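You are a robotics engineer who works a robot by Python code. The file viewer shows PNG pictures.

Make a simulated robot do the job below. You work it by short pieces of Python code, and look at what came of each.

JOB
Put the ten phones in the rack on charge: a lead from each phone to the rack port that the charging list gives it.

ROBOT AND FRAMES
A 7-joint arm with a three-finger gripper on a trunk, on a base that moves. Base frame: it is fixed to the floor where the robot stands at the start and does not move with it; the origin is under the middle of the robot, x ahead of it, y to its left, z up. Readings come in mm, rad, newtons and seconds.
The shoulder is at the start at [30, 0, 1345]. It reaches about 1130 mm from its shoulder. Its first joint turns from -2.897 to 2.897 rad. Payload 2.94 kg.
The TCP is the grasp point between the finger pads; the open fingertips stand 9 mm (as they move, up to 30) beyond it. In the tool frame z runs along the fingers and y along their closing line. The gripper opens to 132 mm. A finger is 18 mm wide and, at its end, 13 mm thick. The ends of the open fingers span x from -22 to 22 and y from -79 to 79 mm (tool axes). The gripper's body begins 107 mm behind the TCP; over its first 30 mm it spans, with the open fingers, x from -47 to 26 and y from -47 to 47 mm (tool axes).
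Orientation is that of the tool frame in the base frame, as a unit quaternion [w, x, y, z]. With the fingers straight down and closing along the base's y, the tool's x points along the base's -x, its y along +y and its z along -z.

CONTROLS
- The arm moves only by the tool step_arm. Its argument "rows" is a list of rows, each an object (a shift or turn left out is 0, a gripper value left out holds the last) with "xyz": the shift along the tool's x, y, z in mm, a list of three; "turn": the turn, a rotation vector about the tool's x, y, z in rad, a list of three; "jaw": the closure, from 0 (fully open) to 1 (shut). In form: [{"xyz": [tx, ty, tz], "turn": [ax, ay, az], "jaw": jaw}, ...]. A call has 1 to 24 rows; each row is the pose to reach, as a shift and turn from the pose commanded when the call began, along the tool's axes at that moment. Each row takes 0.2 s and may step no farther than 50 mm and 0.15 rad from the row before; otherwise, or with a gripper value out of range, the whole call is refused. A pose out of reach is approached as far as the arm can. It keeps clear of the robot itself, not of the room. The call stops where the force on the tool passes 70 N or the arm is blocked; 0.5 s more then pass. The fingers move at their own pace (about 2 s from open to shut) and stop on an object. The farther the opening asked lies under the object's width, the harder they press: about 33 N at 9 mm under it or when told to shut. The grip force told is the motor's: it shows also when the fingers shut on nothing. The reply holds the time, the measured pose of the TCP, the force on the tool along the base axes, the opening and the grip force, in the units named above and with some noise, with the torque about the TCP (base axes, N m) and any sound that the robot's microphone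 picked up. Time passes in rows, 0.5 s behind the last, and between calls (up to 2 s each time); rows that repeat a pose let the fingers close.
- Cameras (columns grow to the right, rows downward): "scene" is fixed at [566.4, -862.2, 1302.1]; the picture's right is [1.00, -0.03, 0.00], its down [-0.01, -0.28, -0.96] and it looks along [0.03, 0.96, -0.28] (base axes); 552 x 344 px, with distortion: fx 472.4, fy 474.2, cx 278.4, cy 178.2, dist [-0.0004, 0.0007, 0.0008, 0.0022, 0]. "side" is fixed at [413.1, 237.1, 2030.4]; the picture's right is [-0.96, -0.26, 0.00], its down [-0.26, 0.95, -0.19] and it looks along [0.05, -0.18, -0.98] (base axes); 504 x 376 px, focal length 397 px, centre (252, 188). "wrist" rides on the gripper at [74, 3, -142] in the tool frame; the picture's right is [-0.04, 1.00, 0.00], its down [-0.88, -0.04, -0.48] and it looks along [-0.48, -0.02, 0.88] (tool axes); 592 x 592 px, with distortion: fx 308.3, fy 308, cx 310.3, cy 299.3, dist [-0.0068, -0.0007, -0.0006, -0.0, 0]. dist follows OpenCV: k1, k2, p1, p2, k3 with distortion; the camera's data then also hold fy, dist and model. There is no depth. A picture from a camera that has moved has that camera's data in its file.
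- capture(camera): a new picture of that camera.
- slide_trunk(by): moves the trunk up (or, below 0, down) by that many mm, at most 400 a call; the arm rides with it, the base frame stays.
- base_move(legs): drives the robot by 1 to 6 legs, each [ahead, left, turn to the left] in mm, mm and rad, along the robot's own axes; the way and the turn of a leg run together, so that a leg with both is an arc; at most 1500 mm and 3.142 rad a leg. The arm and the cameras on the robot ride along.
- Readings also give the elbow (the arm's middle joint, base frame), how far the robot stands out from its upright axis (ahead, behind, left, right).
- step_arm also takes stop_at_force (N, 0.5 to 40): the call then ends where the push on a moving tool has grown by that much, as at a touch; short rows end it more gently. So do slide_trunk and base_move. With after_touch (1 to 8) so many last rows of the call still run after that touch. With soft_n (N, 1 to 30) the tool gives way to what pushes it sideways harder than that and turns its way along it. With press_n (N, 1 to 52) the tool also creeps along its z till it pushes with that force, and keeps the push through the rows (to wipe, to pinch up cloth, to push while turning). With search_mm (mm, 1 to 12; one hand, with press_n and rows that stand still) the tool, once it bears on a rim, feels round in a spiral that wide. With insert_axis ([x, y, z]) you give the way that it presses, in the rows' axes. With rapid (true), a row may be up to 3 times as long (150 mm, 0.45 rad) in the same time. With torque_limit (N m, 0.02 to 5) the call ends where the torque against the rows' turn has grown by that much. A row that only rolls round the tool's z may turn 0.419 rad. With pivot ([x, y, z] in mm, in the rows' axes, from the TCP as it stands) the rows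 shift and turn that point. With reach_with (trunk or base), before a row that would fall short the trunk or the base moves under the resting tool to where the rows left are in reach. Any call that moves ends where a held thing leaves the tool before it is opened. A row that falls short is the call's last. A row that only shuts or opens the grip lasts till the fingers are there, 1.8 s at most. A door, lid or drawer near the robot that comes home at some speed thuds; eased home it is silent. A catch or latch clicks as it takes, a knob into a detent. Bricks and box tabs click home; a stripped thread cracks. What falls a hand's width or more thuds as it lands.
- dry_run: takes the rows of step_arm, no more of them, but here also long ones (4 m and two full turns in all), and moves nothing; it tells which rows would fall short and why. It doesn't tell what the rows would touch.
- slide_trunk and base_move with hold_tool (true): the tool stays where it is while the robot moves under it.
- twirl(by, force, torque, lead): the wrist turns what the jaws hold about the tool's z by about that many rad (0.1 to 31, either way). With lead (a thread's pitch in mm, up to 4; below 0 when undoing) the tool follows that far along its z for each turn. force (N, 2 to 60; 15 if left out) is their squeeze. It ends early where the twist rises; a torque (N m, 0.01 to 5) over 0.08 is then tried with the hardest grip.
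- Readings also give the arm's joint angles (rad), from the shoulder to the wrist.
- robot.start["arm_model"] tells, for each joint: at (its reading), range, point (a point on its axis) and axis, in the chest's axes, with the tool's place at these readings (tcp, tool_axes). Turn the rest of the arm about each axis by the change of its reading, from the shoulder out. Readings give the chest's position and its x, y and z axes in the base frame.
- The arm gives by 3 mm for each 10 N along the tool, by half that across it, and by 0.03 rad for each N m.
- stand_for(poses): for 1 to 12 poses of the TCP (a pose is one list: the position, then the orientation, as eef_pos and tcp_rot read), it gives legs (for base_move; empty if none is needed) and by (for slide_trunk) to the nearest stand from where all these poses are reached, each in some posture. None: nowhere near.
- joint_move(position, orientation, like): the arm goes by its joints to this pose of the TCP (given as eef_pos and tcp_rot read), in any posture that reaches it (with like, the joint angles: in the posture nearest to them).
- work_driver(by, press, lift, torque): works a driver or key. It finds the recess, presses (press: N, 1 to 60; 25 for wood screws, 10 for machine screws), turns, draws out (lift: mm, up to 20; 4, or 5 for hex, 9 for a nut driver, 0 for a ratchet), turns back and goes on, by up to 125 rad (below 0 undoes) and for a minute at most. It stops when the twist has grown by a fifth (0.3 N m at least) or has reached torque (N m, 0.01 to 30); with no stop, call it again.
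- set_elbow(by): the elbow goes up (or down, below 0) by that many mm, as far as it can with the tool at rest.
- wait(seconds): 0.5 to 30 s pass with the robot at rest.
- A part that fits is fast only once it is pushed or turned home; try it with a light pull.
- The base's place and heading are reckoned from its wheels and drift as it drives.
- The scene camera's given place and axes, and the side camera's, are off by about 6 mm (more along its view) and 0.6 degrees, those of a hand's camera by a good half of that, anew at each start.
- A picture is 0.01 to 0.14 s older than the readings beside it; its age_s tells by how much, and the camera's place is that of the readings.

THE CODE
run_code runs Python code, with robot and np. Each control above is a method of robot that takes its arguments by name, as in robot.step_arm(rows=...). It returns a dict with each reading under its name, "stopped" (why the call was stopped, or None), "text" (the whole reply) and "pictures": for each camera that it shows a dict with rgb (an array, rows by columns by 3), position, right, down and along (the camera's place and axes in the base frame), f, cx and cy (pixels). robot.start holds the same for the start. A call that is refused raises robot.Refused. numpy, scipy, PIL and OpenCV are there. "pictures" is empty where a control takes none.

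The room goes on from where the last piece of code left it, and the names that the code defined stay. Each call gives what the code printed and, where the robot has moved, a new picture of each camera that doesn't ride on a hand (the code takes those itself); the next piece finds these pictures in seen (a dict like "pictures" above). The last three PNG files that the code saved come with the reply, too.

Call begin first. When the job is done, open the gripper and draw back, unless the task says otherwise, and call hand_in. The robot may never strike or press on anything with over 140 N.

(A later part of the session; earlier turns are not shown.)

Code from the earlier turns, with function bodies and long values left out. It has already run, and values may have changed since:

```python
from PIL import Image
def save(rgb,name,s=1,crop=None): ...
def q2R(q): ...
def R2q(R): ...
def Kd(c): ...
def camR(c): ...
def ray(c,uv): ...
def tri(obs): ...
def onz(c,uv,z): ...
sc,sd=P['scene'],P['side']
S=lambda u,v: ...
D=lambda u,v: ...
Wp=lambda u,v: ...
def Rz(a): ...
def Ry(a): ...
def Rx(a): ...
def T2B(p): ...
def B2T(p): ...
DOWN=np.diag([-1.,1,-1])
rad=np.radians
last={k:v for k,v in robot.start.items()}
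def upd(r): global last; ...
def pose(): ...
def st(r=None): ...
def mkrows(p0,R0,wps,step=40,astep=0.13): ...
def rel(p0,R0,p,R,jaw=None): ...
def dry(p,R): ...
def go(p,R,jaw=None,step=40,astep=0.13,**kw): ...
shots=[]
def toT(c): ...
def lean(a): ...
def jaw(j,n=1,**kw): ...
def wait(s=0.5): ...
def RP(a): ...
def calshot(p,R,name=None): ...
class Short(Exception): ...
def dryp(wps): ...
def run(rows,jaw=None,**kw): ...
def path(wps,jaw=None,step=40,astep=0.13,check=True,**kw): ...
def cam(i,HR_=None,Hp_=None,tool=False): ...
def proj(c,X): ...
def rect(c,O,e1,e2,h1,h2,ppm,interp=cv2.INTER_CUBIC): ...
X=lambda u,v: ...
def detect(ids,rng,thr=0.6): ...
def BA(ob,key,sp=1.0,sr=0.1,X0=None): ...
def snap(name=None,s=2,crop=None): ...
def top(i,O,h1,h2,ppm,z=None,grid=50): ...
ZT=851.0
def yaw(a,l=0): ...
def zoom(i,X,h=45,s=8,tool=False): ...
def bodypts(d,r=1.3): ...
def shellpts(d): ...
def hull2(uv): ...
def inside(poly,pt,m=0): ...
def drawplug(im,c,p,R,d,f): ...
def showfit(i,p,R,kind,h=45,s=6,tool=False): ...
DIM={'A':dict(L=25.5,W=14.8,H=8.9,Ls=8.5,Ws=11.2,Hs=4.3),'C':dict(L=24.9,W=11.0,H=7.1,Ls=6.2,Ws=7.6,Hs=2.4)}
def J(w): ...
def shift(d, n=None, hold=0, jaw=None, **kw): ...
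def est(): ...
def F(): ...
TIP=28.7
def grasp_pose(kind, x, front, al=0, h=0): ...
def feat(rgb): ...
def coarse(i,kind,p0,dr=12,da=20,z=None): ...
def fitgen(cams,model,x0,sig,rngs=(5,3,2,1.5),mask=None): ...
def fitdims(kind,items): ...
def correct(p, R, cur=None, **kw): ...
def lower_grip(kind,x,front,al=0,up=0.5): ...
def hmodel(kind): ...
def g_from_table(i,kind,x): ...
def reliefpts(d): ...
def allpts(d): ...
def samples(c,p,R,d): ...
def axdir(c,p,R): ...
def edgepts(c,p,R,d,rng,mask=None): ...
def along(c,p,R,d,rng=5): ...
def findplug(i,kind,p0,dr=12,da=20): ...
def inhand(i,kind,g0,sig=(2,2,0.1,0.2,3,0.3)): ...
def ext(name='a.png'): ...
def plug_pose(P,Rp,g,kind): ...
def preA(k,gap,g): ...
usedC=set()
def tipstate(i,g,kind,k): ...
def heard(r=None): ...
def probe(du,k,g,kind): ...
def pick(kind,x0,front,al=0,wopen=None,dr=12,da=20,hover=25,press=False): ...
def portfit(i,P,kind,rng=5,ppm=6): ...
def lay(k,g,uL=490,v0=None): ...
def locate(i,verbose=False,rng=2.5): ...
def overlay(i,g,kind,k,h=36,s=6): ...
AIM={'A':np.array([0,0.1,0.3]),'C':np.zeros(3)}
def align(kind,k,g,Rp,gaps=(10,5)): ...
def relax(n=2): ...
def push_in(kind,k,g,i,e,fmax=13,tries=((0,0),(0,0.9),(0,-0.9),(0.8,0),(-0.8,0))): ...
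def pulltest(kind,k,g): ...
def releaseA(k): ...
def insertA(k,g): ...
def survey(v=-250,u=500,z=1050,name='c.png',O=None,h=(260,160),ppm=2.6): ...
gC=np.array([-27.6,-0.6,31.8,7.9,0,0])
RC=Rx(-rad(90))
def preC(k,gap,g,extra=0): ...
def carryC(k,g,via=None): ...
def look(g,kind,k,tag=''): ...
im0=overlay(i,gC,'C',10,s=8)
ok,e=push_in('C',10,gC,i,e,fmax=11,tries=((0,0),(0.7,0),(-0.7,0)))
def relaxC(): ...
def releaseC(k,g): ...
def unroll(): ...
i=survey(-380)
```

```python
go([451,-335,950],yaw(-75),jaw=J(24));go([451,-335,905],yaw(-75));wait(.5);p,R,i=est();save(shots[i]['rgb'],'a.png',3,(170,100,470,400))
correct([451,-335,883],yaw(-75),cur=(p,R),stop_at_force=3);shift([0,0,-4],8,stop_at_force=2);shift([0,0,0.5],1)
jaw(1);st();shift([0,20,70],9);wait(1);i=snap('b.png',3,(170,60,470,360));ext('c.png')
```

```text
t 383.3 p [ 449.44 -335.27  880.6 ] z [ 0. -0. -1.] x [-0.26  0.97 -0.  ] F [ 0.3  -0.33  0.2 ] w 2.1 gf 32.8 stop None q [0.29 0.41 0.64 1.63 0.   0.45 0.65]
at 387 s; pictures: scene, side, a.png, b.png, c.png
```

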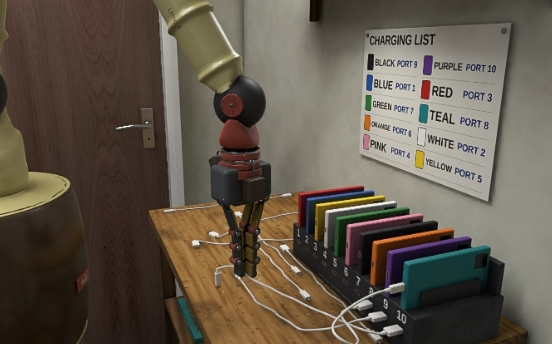

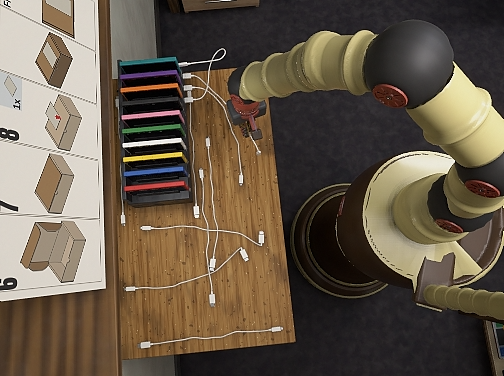

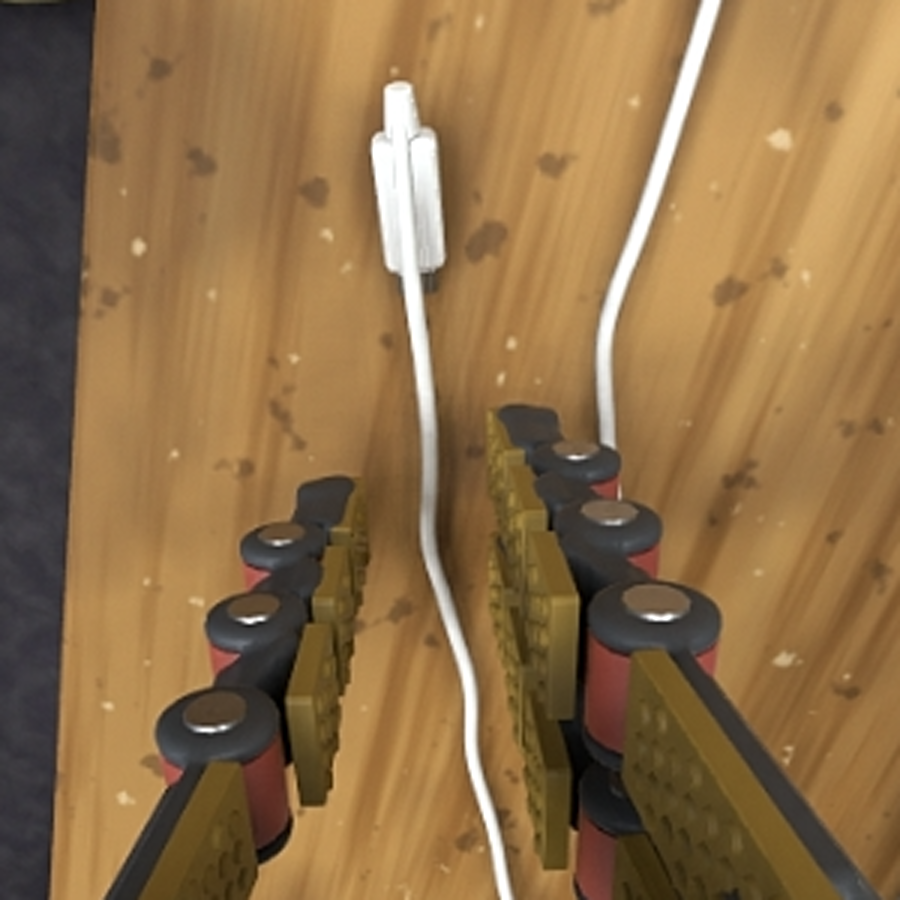

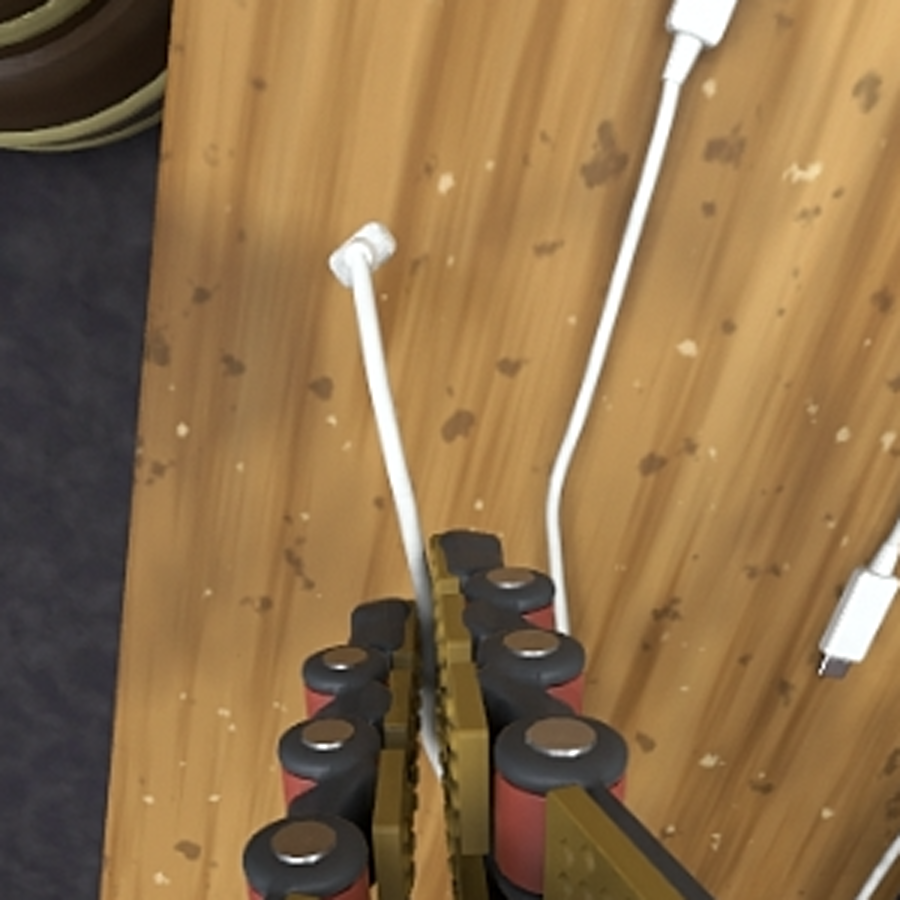

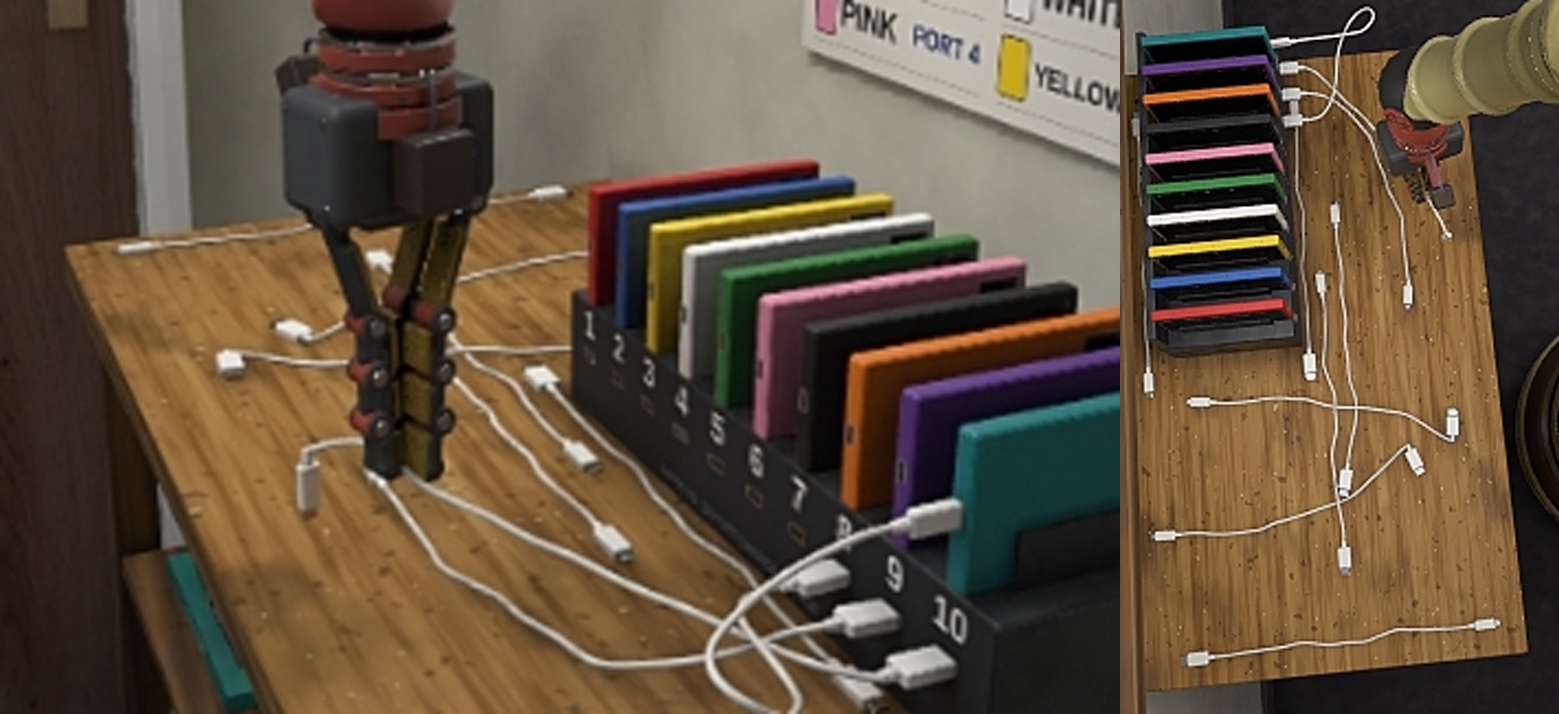

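```python
shift([0,-3,-14],3);shift([6,-45,-28],12);shift([2,-12,-24],8,stop_at_force=3);st();jaw(J(20));shift([0,0,40],4)
i=survey(-300,480,1000,h=(180,120),ppm=3.5)
```

```text
t 395.0 p [ 458.48 -372.96  884.  ] z [ 0. -0. -1.] x [-0.26  0.97 -0.  ] F [-0.15  0.17 -0.1 ] w 2.1 gf 33.0 stop None q [0.34 0.46 0.61 1.55 0.   0.51 0.6 ]
at 401 s; pictures: scene, side, c.png
```

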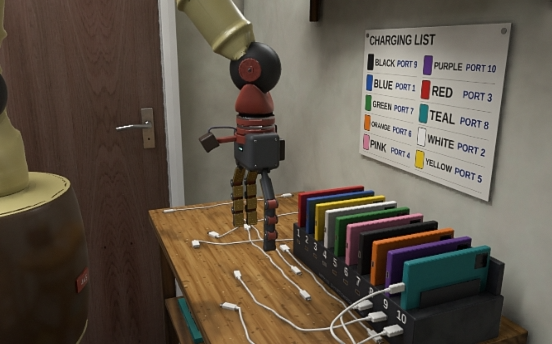

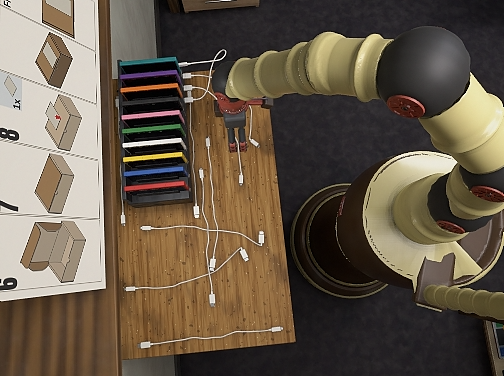

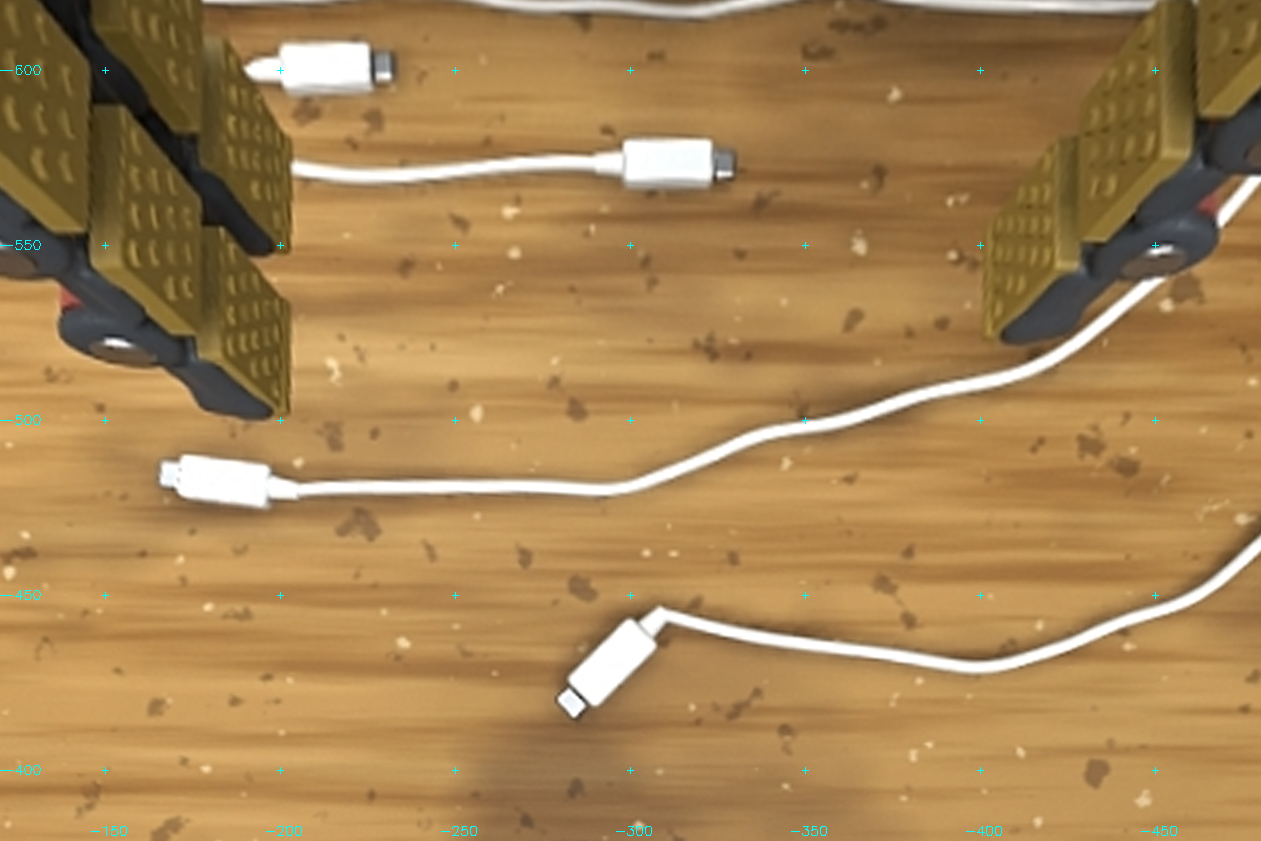

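```python
def turnplug(kind,x0,xn,flip=True,back=3,lift=8,dr=10):
    # grip by the front part, set down with its front face at xn
    def tp(x,h):
        ax=Rz(rad(x[2]))[:,0];return np.array([x[0],x[1],ZT+TIP+h])-ax*back,yaw(x[2]-180 if flip else x[2])
    p,R=tp(x0,60);go(p,R,jaw=J(DIM[kind]['W']+9),step=30)
    go(*tp(x0,22));wait(.5);p,R,i=est();x,info,im=findplug(i,kind,x0,dr,14);print(x,info)
    if info['sc']<0.6: Image.fromarray(im).save('a.png');raise Short('poor fit')
    x[2]=x0[2]+(x[2]-x0[2]+180)%360-180
    correct(*tp(x,10),cur=(p,R),stop_at_force=3);correct(*tp(x,3),stop_at_force=3);r=shift([0,0,-5],10,stop_at_force=2);print('h',est()[0][2]-ZT-TIP)
    jaw(1);print('w',last['gripper_width']);shift([0,0,lift],2)
    go(*tp(xn,lift),step=6,astep=0.08);correct(*tp(xn,3),stop_at_force=3);shift([0,0,-5],10,stop_at_force=2);shift([0,0,0.3],1)
    jaw(J(DIM[kind]['W']+9));shift([0,0,30],4)
x,info,im=findplug(i,'C',[421.5,-285.5,137]);print(x,info)
turnplug('C',x,[435,-255,95])
i=survey(-300,480,1000,h=(180,120),ppm=3.5)
```

```text
[ 421.96 -285.82  134.73] {'n': 69, 'rms': 0.18, 'sc': 0.87}
[ 424.02 -286.68  134.14] {'n': 80, 'rms': 0.19, 'sc': 0.91}
h -0.7265194008179598
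w 12.0
at 421 s; pictures: scene, side, c.png
```

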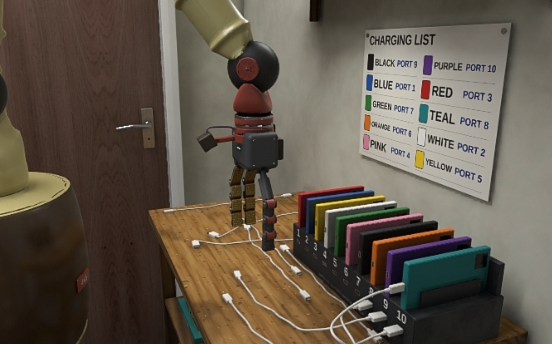

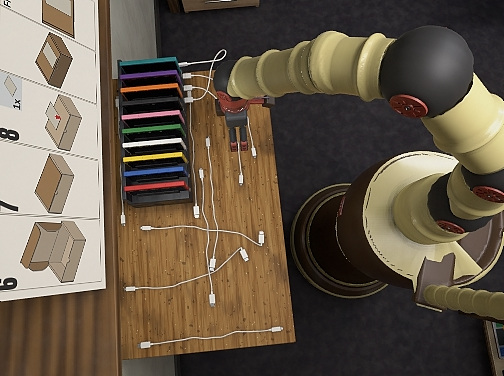

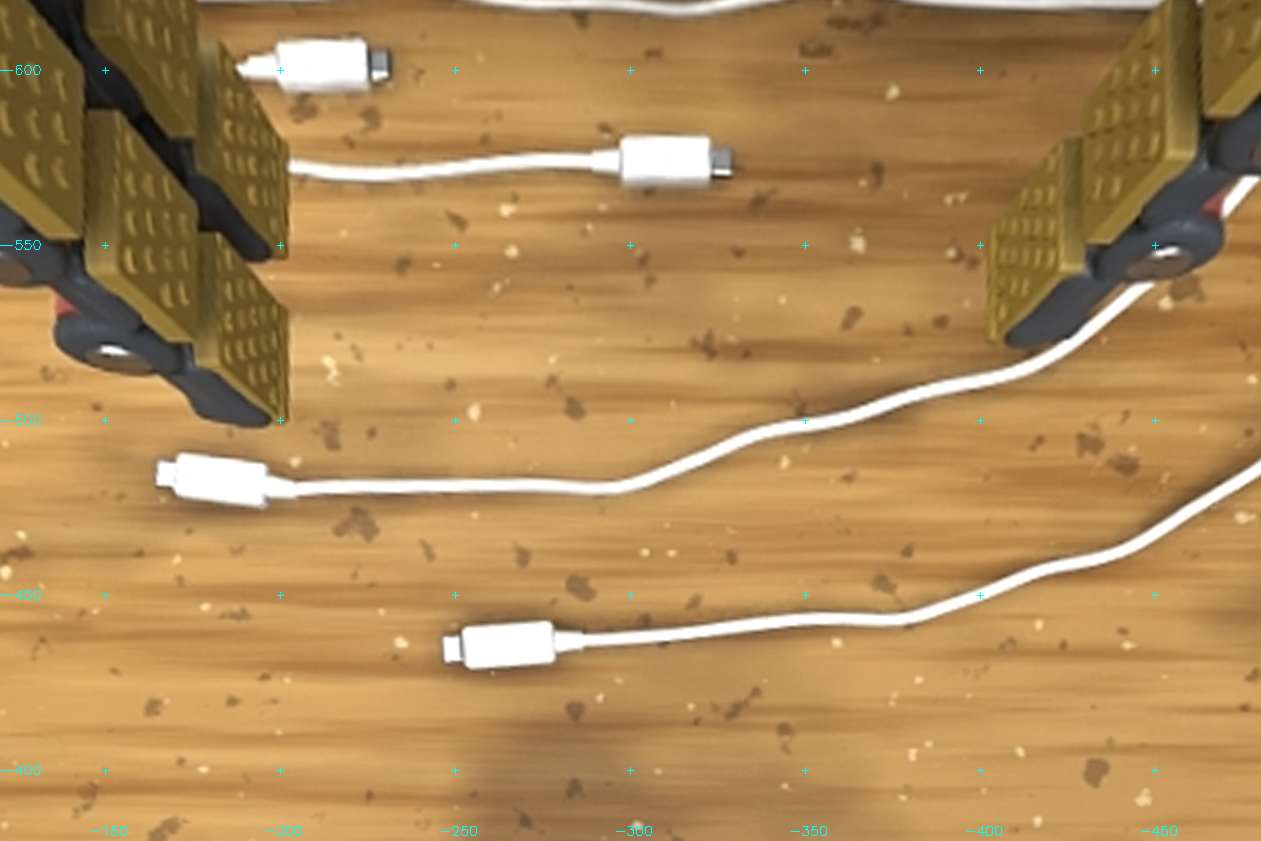

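```python
def pickC(x,al=8,front=28.5):
    go(*grasp_pose('C',x,front,al,70),jaw=J(20),step=30)
    g,im=pick('C',x,front,al);Image.fromarray(im).save('a.png')
    if not 11<last['gripper_width']<13: raise Short('width')
    return np.array([g[0]+0.25,-0.6,g[2],g[3]+0.15,0,0])
x,info,im=findplug(i,'C',[435,-253,94]);print(x,info)
gC=pickC(x);print(gC)
carryC(9,gC);wait(.5);st();i=snap('c.png',1.5);ext('b.png')
```

```text
[ 434.96 -252.66   94.37] {'n': 66, 'rms': 0.16, 'sc': 0.86}
hover [ 433.97 -252.88   94.26] {'n': 70, 'rms': 0.18, 'sc': 0.89}
touch True h -0.8 F [ 0.24 -0.2   0.4 ] g0 [-28.33  -0.19  31.46   7.52   0.     0.  ] {'n': 83, 'rms': 0.19, 'sc': 0.93}
shut 11.9 [-28.75  -0.8   31.48   7.4   -0.63   0.05] {'n': 83, 'rms': 0.29} [0.11 0.09 0.57]
lifted 11.9 [-28.75  -0.8   31.47   7.28  -0.52   0.09] {'n': 83, 'rms': 0.3}
[-28.5   -0.6   31.47   7.43   0.     0.  ]
t 443.9 p [ 558.43 -450.86  960.9 ] z [ 0.17 -0.99 -0.01] x [-0.99 -0.17 -0.01] F [ 0.63 -0.03 -0.7 ] w 11.9 gf 32.5 stop None q [-0.02  0.46  1.38  0.88 -2.04  1.36  1.21]
at 444 s; pictures: scene, side, a.png, c.png, b.png
```

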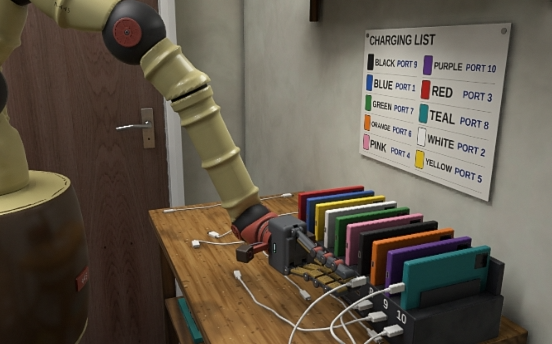

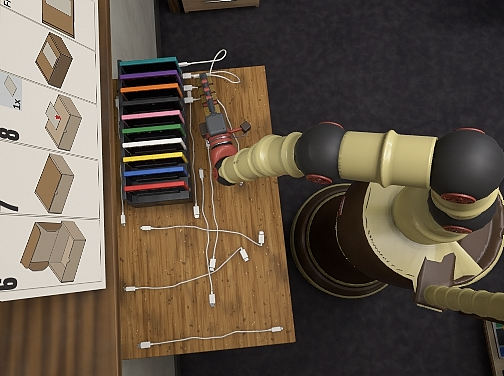

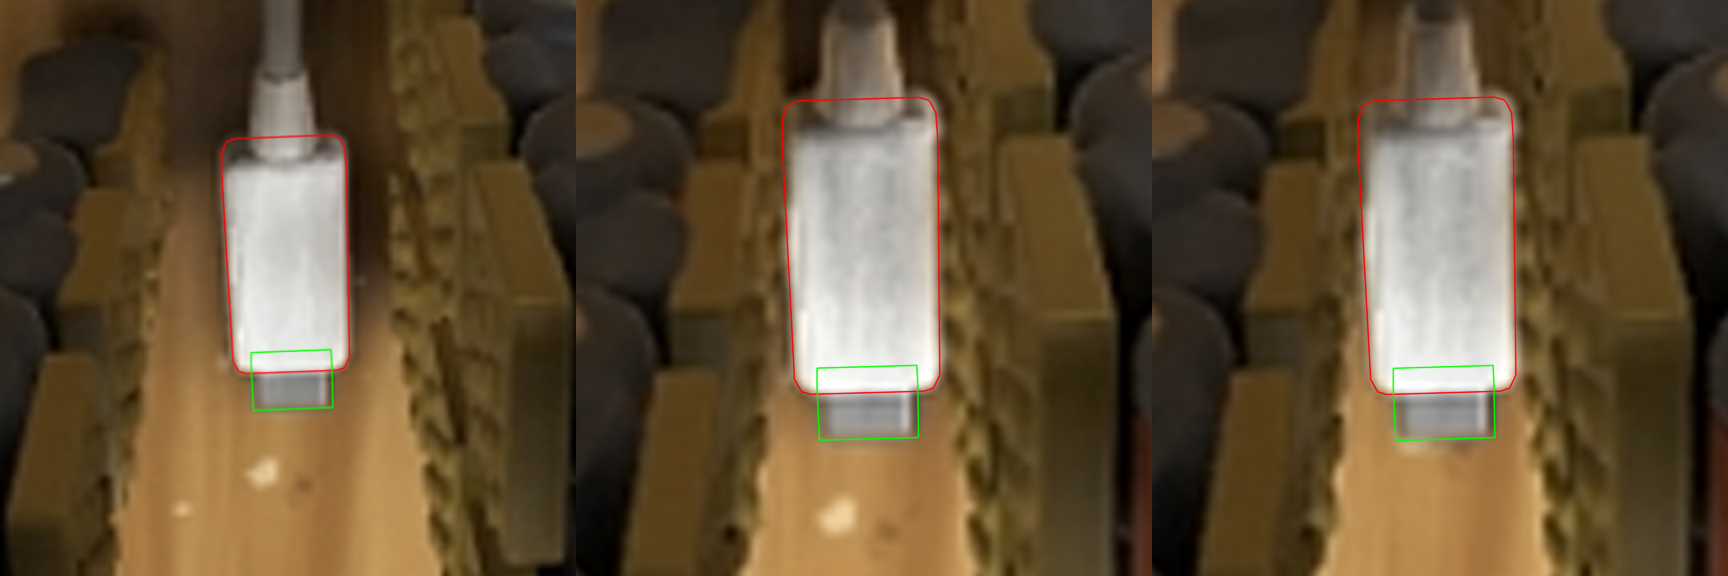

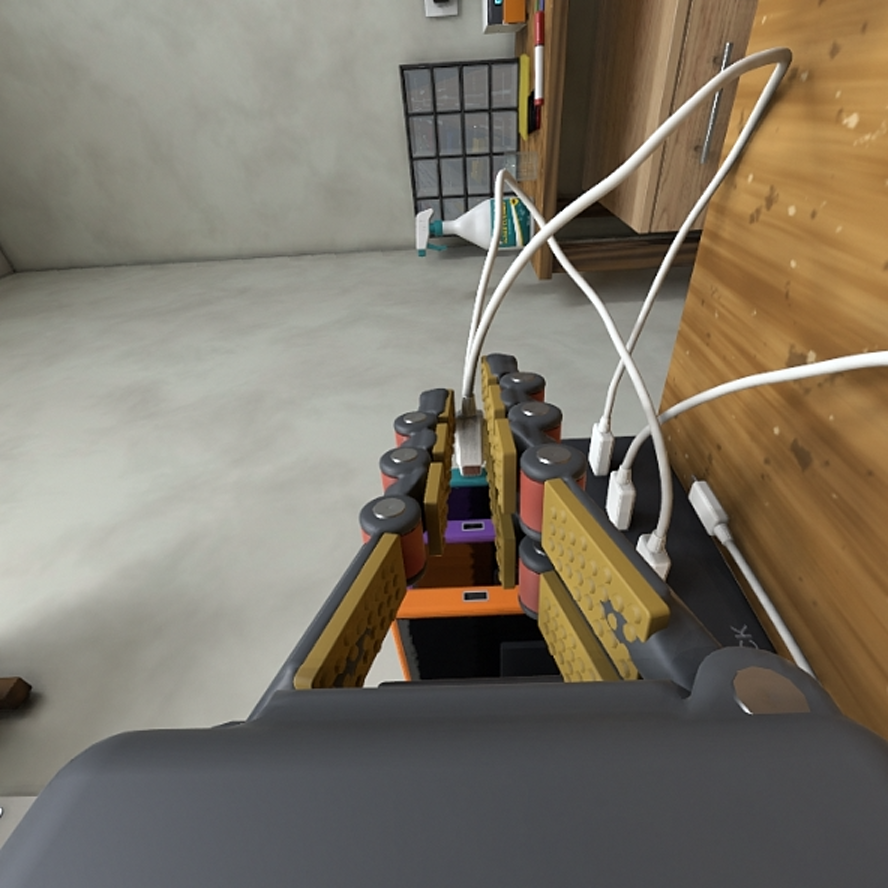

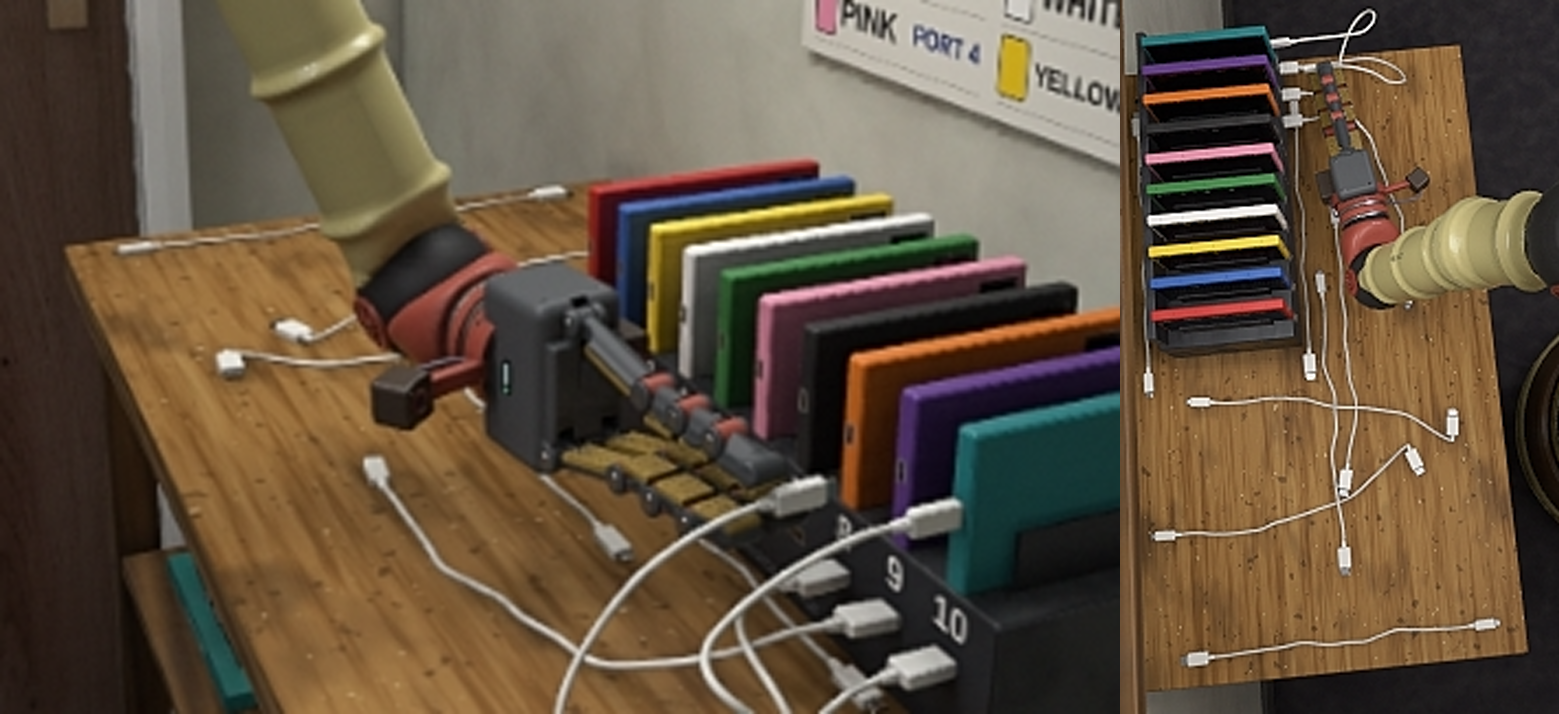

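```python
AIM['C']=np.array([0,-0.1,0.1])
def insertC(k,g,tot=9.4):
    i,e=align('C',k,g,Rz(rad(max(0,tot-g[3])))@RC,gaps=(15,6))
    ok,e=push_in('C',k,g,i,e,fmax=11,tries=((0,0),(0.7,0),(-0.7,0)))
    if not ok: raise Short('no snap')
    i=releaseC(k,g);save(shots[i]['rgb'],'b.png',3,(200,160,460,420))
    unroll()
insertC(9,gC)
i=survey(-20,520,1080,O=[620,0],h=(300,250),ppm=2.2)
```

```text
start tip [-34.16  -0.36  -0.63] ang [ 0.37 -0.54  2.11] F [ 0.36 -0.02 -0.01] M [-0.02 -0.05  0.03] C8C9 [] 
gap15 tip [-15.71   0.71   0.6 ] ang [-0.02  0.25  1.93] F [ 0.58 -0.44  0.9 ] M [-0.01 -0.01  0.  ] C7C8C9 [] 
gap6 tip [-5.88 -0.04  0.93] ang [-0.22 -0.09  1.98] F [-0.1   0.57 -0.2 ] M [-0.04 -0.    0.01] C7C8C9 [] 
trim tip [-3.63  0.09 -0.2 ] ang [-0.19 -0.13  2.  ] F [ 0.21 -0.04 -0.45] M [ 0.02 -0.02  0.  ] C7C8C9 [] 
touch tip [ 2.76 -0.49 -0.34] ang [-0.18 -0.15  1.98] F [-1.83 -0.58 -1.1 ] M [ 0.01  0.03 -0.08] C7C8 [] STOP
push tip [ 6.86 -0.83 -0.22] ang [-0.22 -0.18  1.64] F [-5.86  0.65 -0.4 ] M [-0.02 -0.02 -0.16] C7C8 ['heard: snap'] 
relaxed tip [ 6.94 -0.2  -0.08] ang [-0.2  -0.04  1.95] F [ 0.58 -0.34 -1.18] M [0.04 0.03 0.  ] C7C8 [] 
pull tip [ 6.71 -0.09 -0.14] ang [-0.33 -0.22  2.03] F [1.15 0.14 0.51] M [-0.05 -0.04  0.02] C7C8 []
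at 470 s; pictures: scene, side, a.png, b.png, c.png
```

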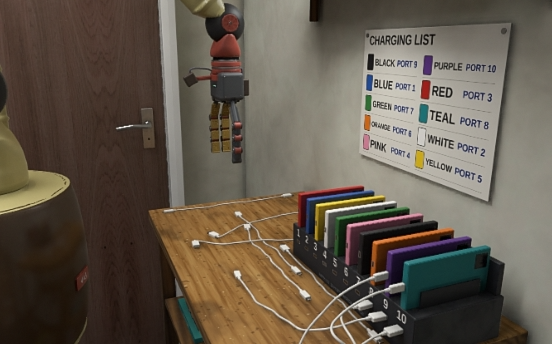

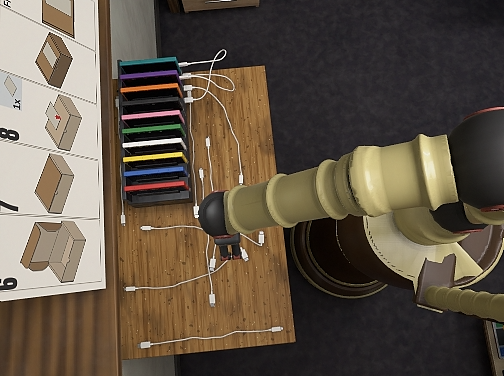

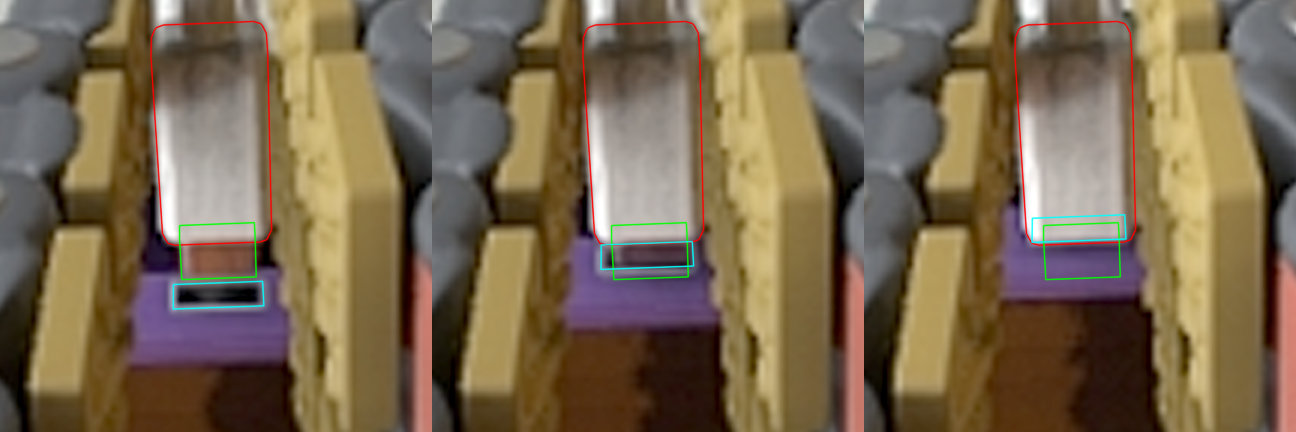

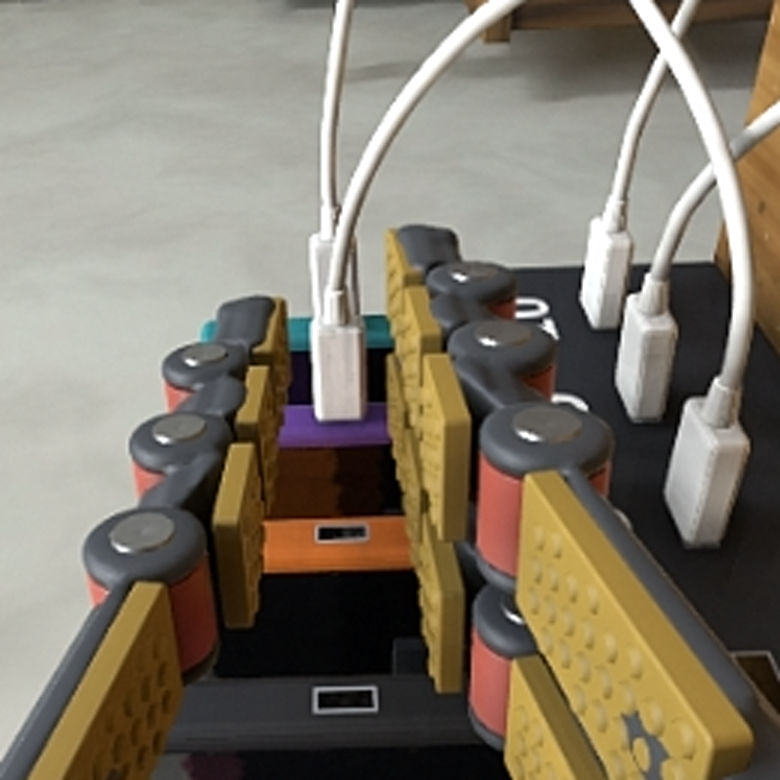

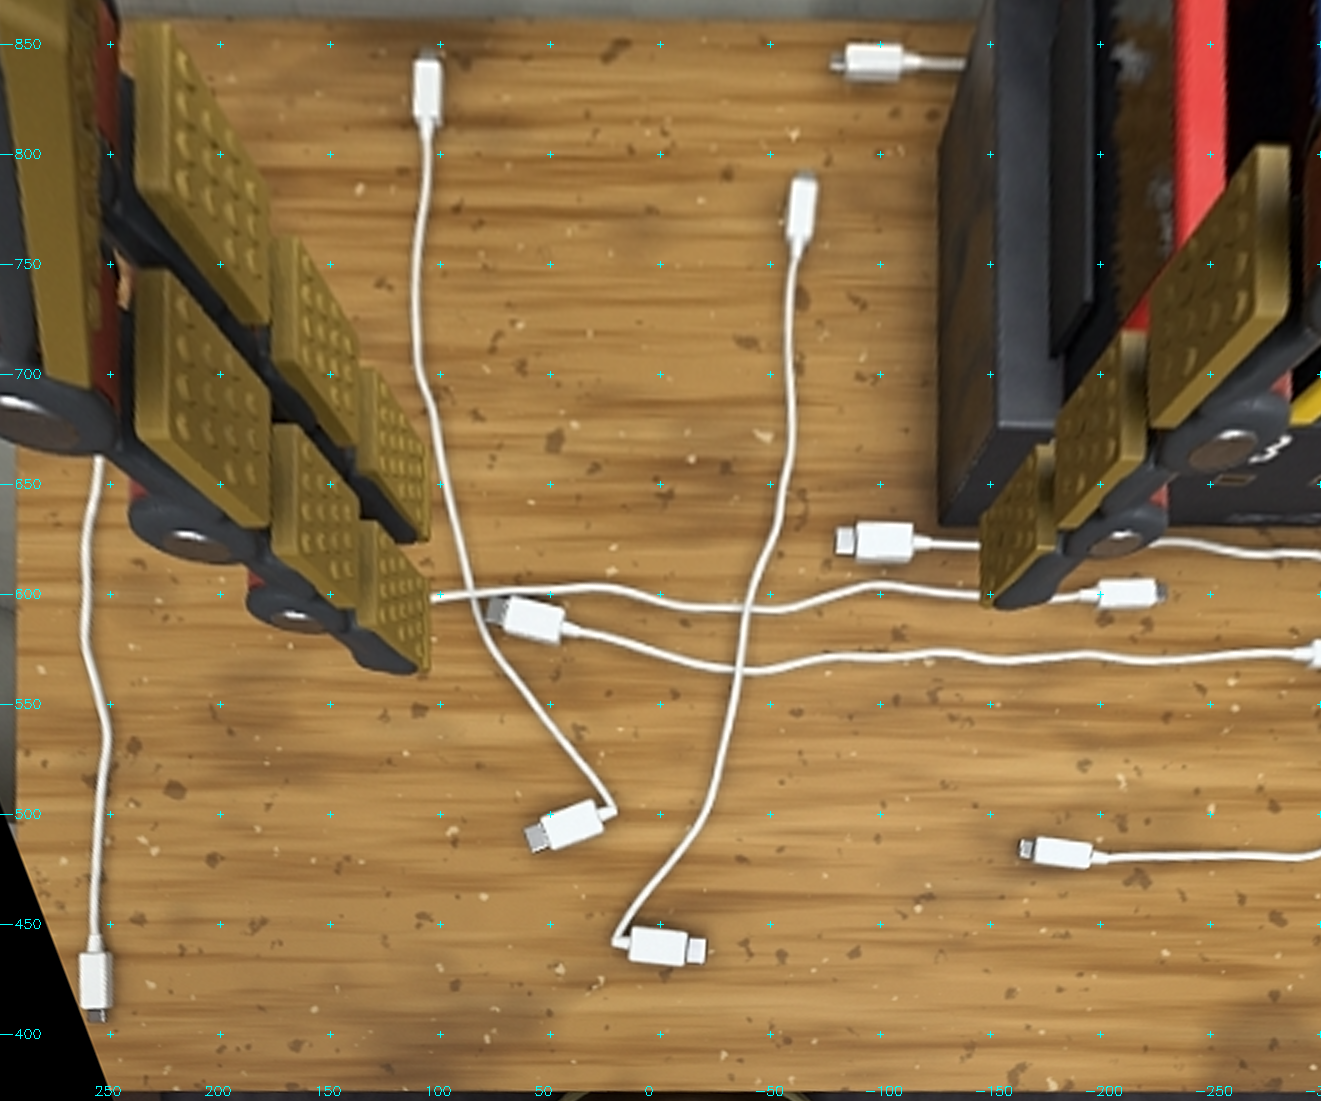

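```python
x,info,im=findplug(i,'A',[439,-12,-95]);print(x,info)
x[2]+=360
turnplug('A',x,[412,42,140],flip=True,back=0)
i=survey(10,470,1000,O=[490,10],h=(160,130),ppm=3)
```

```text
[438.74 -11.33 -96.25] {'n': 64, 'rms': 0.17, 'sc': 0.88}
[438.51 -10.24 263.6 ] {'n': 89, 'rms': 0.32, 'sc': 0.71}
h 0.3634703885386905
w 16.1
at 496 s; pictures: scene, side, c.png
```

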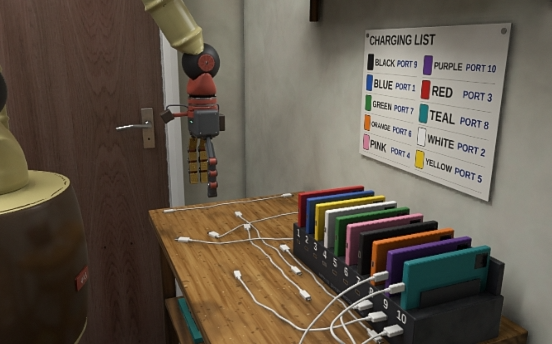

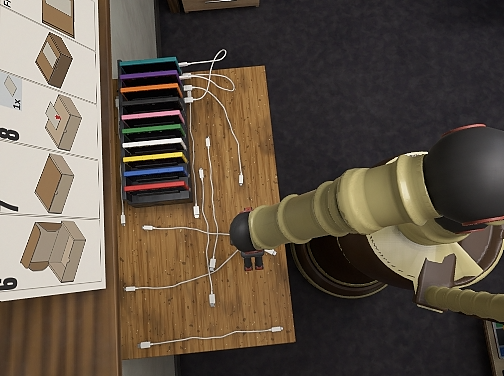

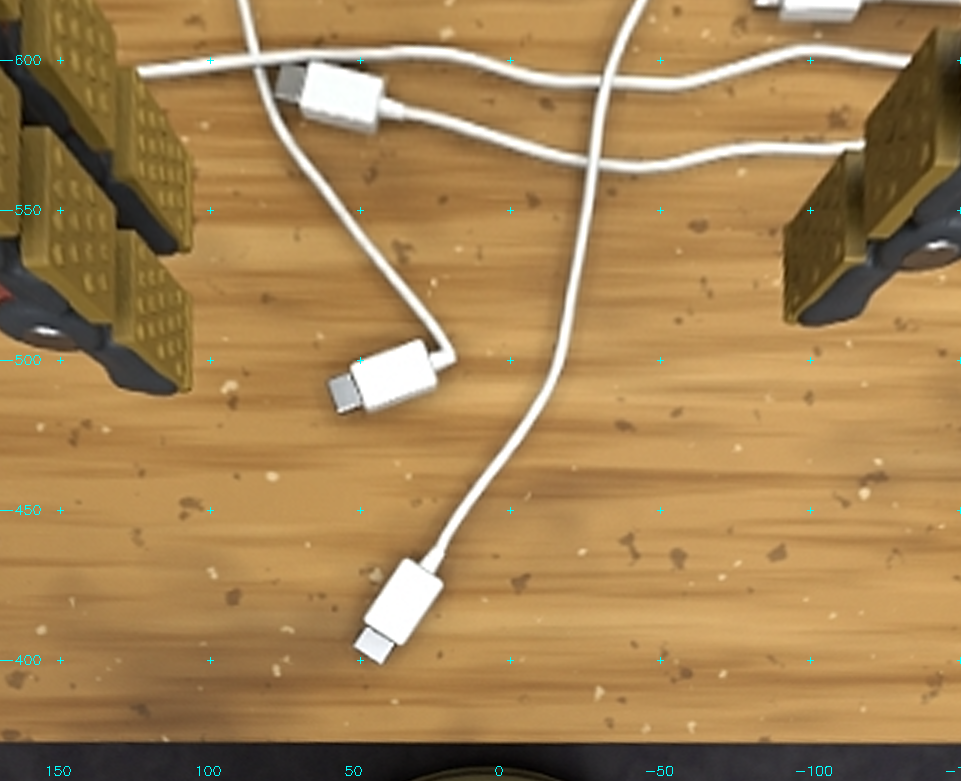

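```python
print('bracket',tri([(cam(16),X(220,633)),(cam(17),X(133,830)),(toT(sc),(314,21))]))
go([480,60,1150],lean(15));
print(dryp([([520,0,1150],Rx(-rad(45))@lean(20)),([560,-100,1150],RP(40))]))
path([([520,0,1150],Rx(-rad(45))@lean(20)),([560,-100,1150],RP(40))]);wait(.5);s1=snap('a.png',1.5)
go([540,-100,1280],RP(40));wait(.5);s2=snap('b.png',1.5);st()
```

```text
bracket (array([ 599.17, -411.2 , 1234.31]), [75.3, 152.9, 84.9])
every row is in reach
t 503.6 p [ 536.7   -98.84 1279.6 ] z [ 0.64 -0.77  0.  ] x [-0.77 -0.64 -0.  ] F [ 0.82 -0.1  -0.9 ] w 109.6 gf 0.0 stop None q [-0.7  -0.23  0.79  2.04 -1.89  1.39  1.06]
at 504 s; pictures: scene, side, a.png, b.png
```

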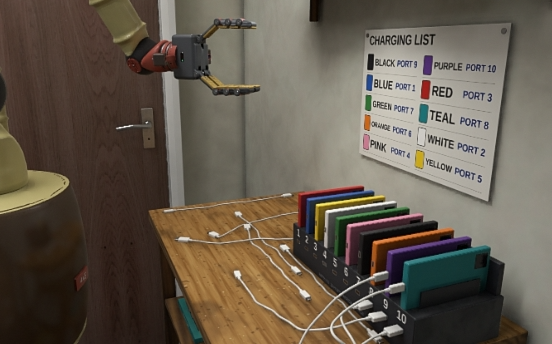

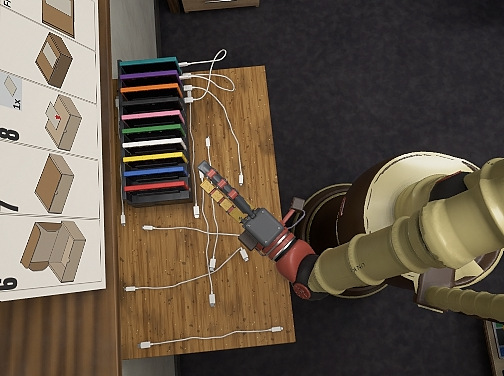

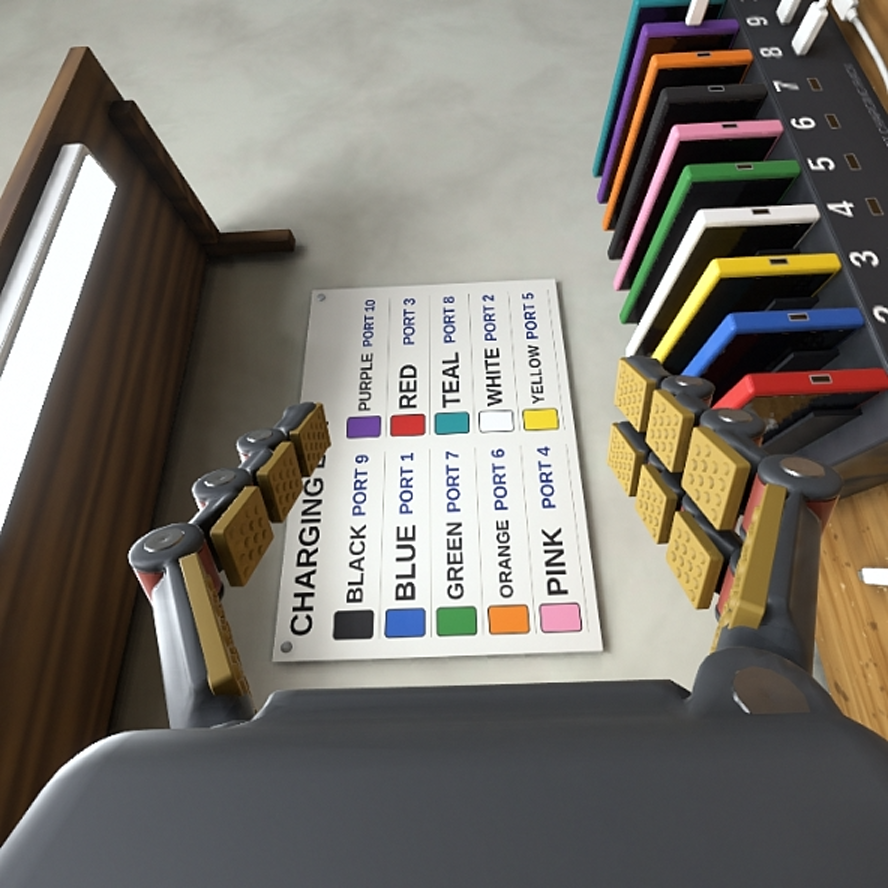

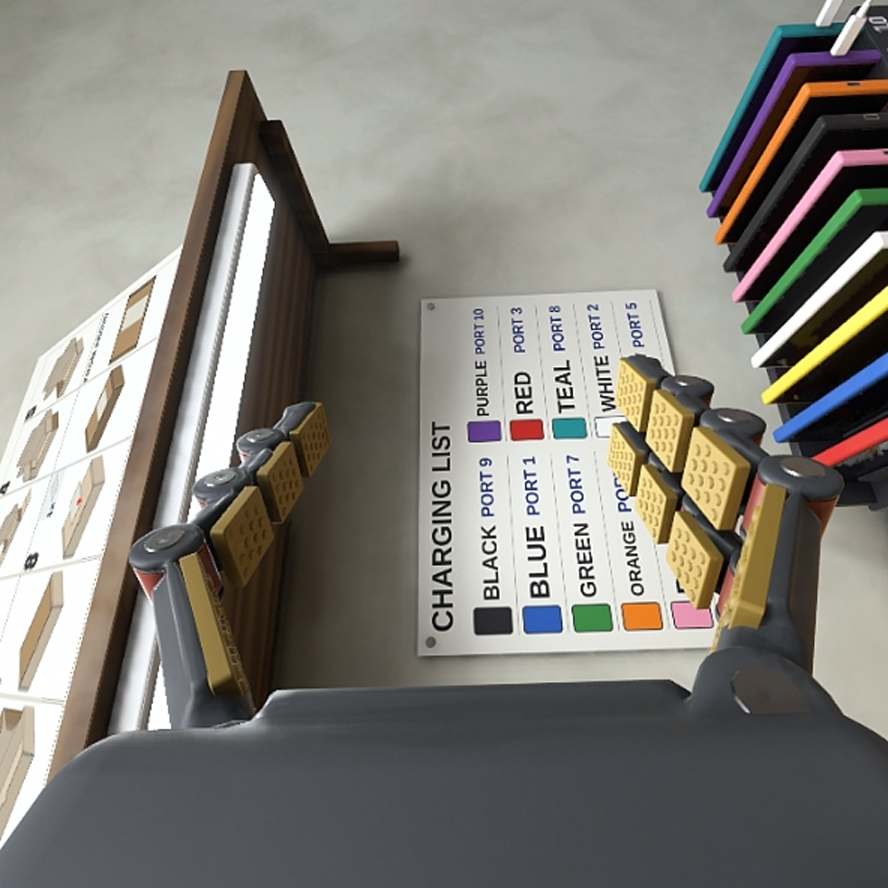

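```python
for nm,a,b in(('shelf front bottom',(87,47),(245,70)),('shelf front top',(71,47),(229,70)),('lamp front low',(84,145),(253,164)),('lamp back',(117,188),(275,203)),('list',(557,279),(658,290)),('list2',(273,661),(417,656)),('bracket',(294,250),(399,261))):
    print(nm,tri([(cam(s1),Wp(*a)),(cam(s2),Wp(*b))]))
path([([520,-50,1150],RP(40)),([500,0,1120],Rx(-rad(45))@lean(20)),([470,20,1050],DOWN)]);st()
go([430,30,950],yaw(144),jaw=J(24));st()
gA,im=pick('A',[409,43,144],26);Image.fromarray(im).save('a.png')
```

```text
shelf front bottom (array([ 653.6 , -538.34, 1482.14]), [0.1, 0.1])
shelf front top (array([ 654.35, -541.43, 1498.46]), [0.2, 0.2])
lamp front low (array([ 666.76, -426.53, 1464.19]), [0.1, 0.1])
lamp back (array([ 697.6 , -414.38, 1455.81]), [0.3, 0.2])
list (array([ 862.33, -431.93, 1039.11]), [0.4, 0.3])
list2 (array([ 870.78,  -17.32, 1341.34]), [0.4, 0.4])
bracket (array([ 866.08, -502.17, 1369.6 ]), [0.4, 0.4])
t 508.3 p [ 473.7    18.72 1048.8 ] z [ 0. -0. -1.] x [-1.  0. -0.] F [0.22 0.02 0.2 ] w 109.6 gf 0.1 stop None q [-0.43 -0.02  0.58  1.9   0.    0.67  0.07]
t 512.9 p [431.69  29.58 951.5 ] z [ 0. -0. -1.] x [ 0.81 -0.59  0.  ] F [ 0.17 -0.39  0.3 ] w 23.9 gf 0.1 stop None q [-0.47  0.05  0.72  1.96 -0.01  0.41 -2.4 ]
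hover [408.37  42.57 146.11] {'n': 75, 'rms': 0.11, 'sc': 0.9}
touch True h -0.5 F [-0.29 -0.21  0.9 ] g0 [-26.36  -0.13  24.38  -0.1    0.     0.  ] {'n': 88, 'rms': 0.12, 'sc': 0.92}
shut 16.1 [-26.31  -0.97  24.41  -0.16  -1.84  -0.01] {'n': 90, 'rms': 0.22} [-0.18  0.14  0.28]
lifted 16.1 [-26.34  -0.96  24.43  -0.24  -1.79   0.02] {'n': 92, 'rms': 0.25}
at 521 s; pictures: scene, side, a.png
```

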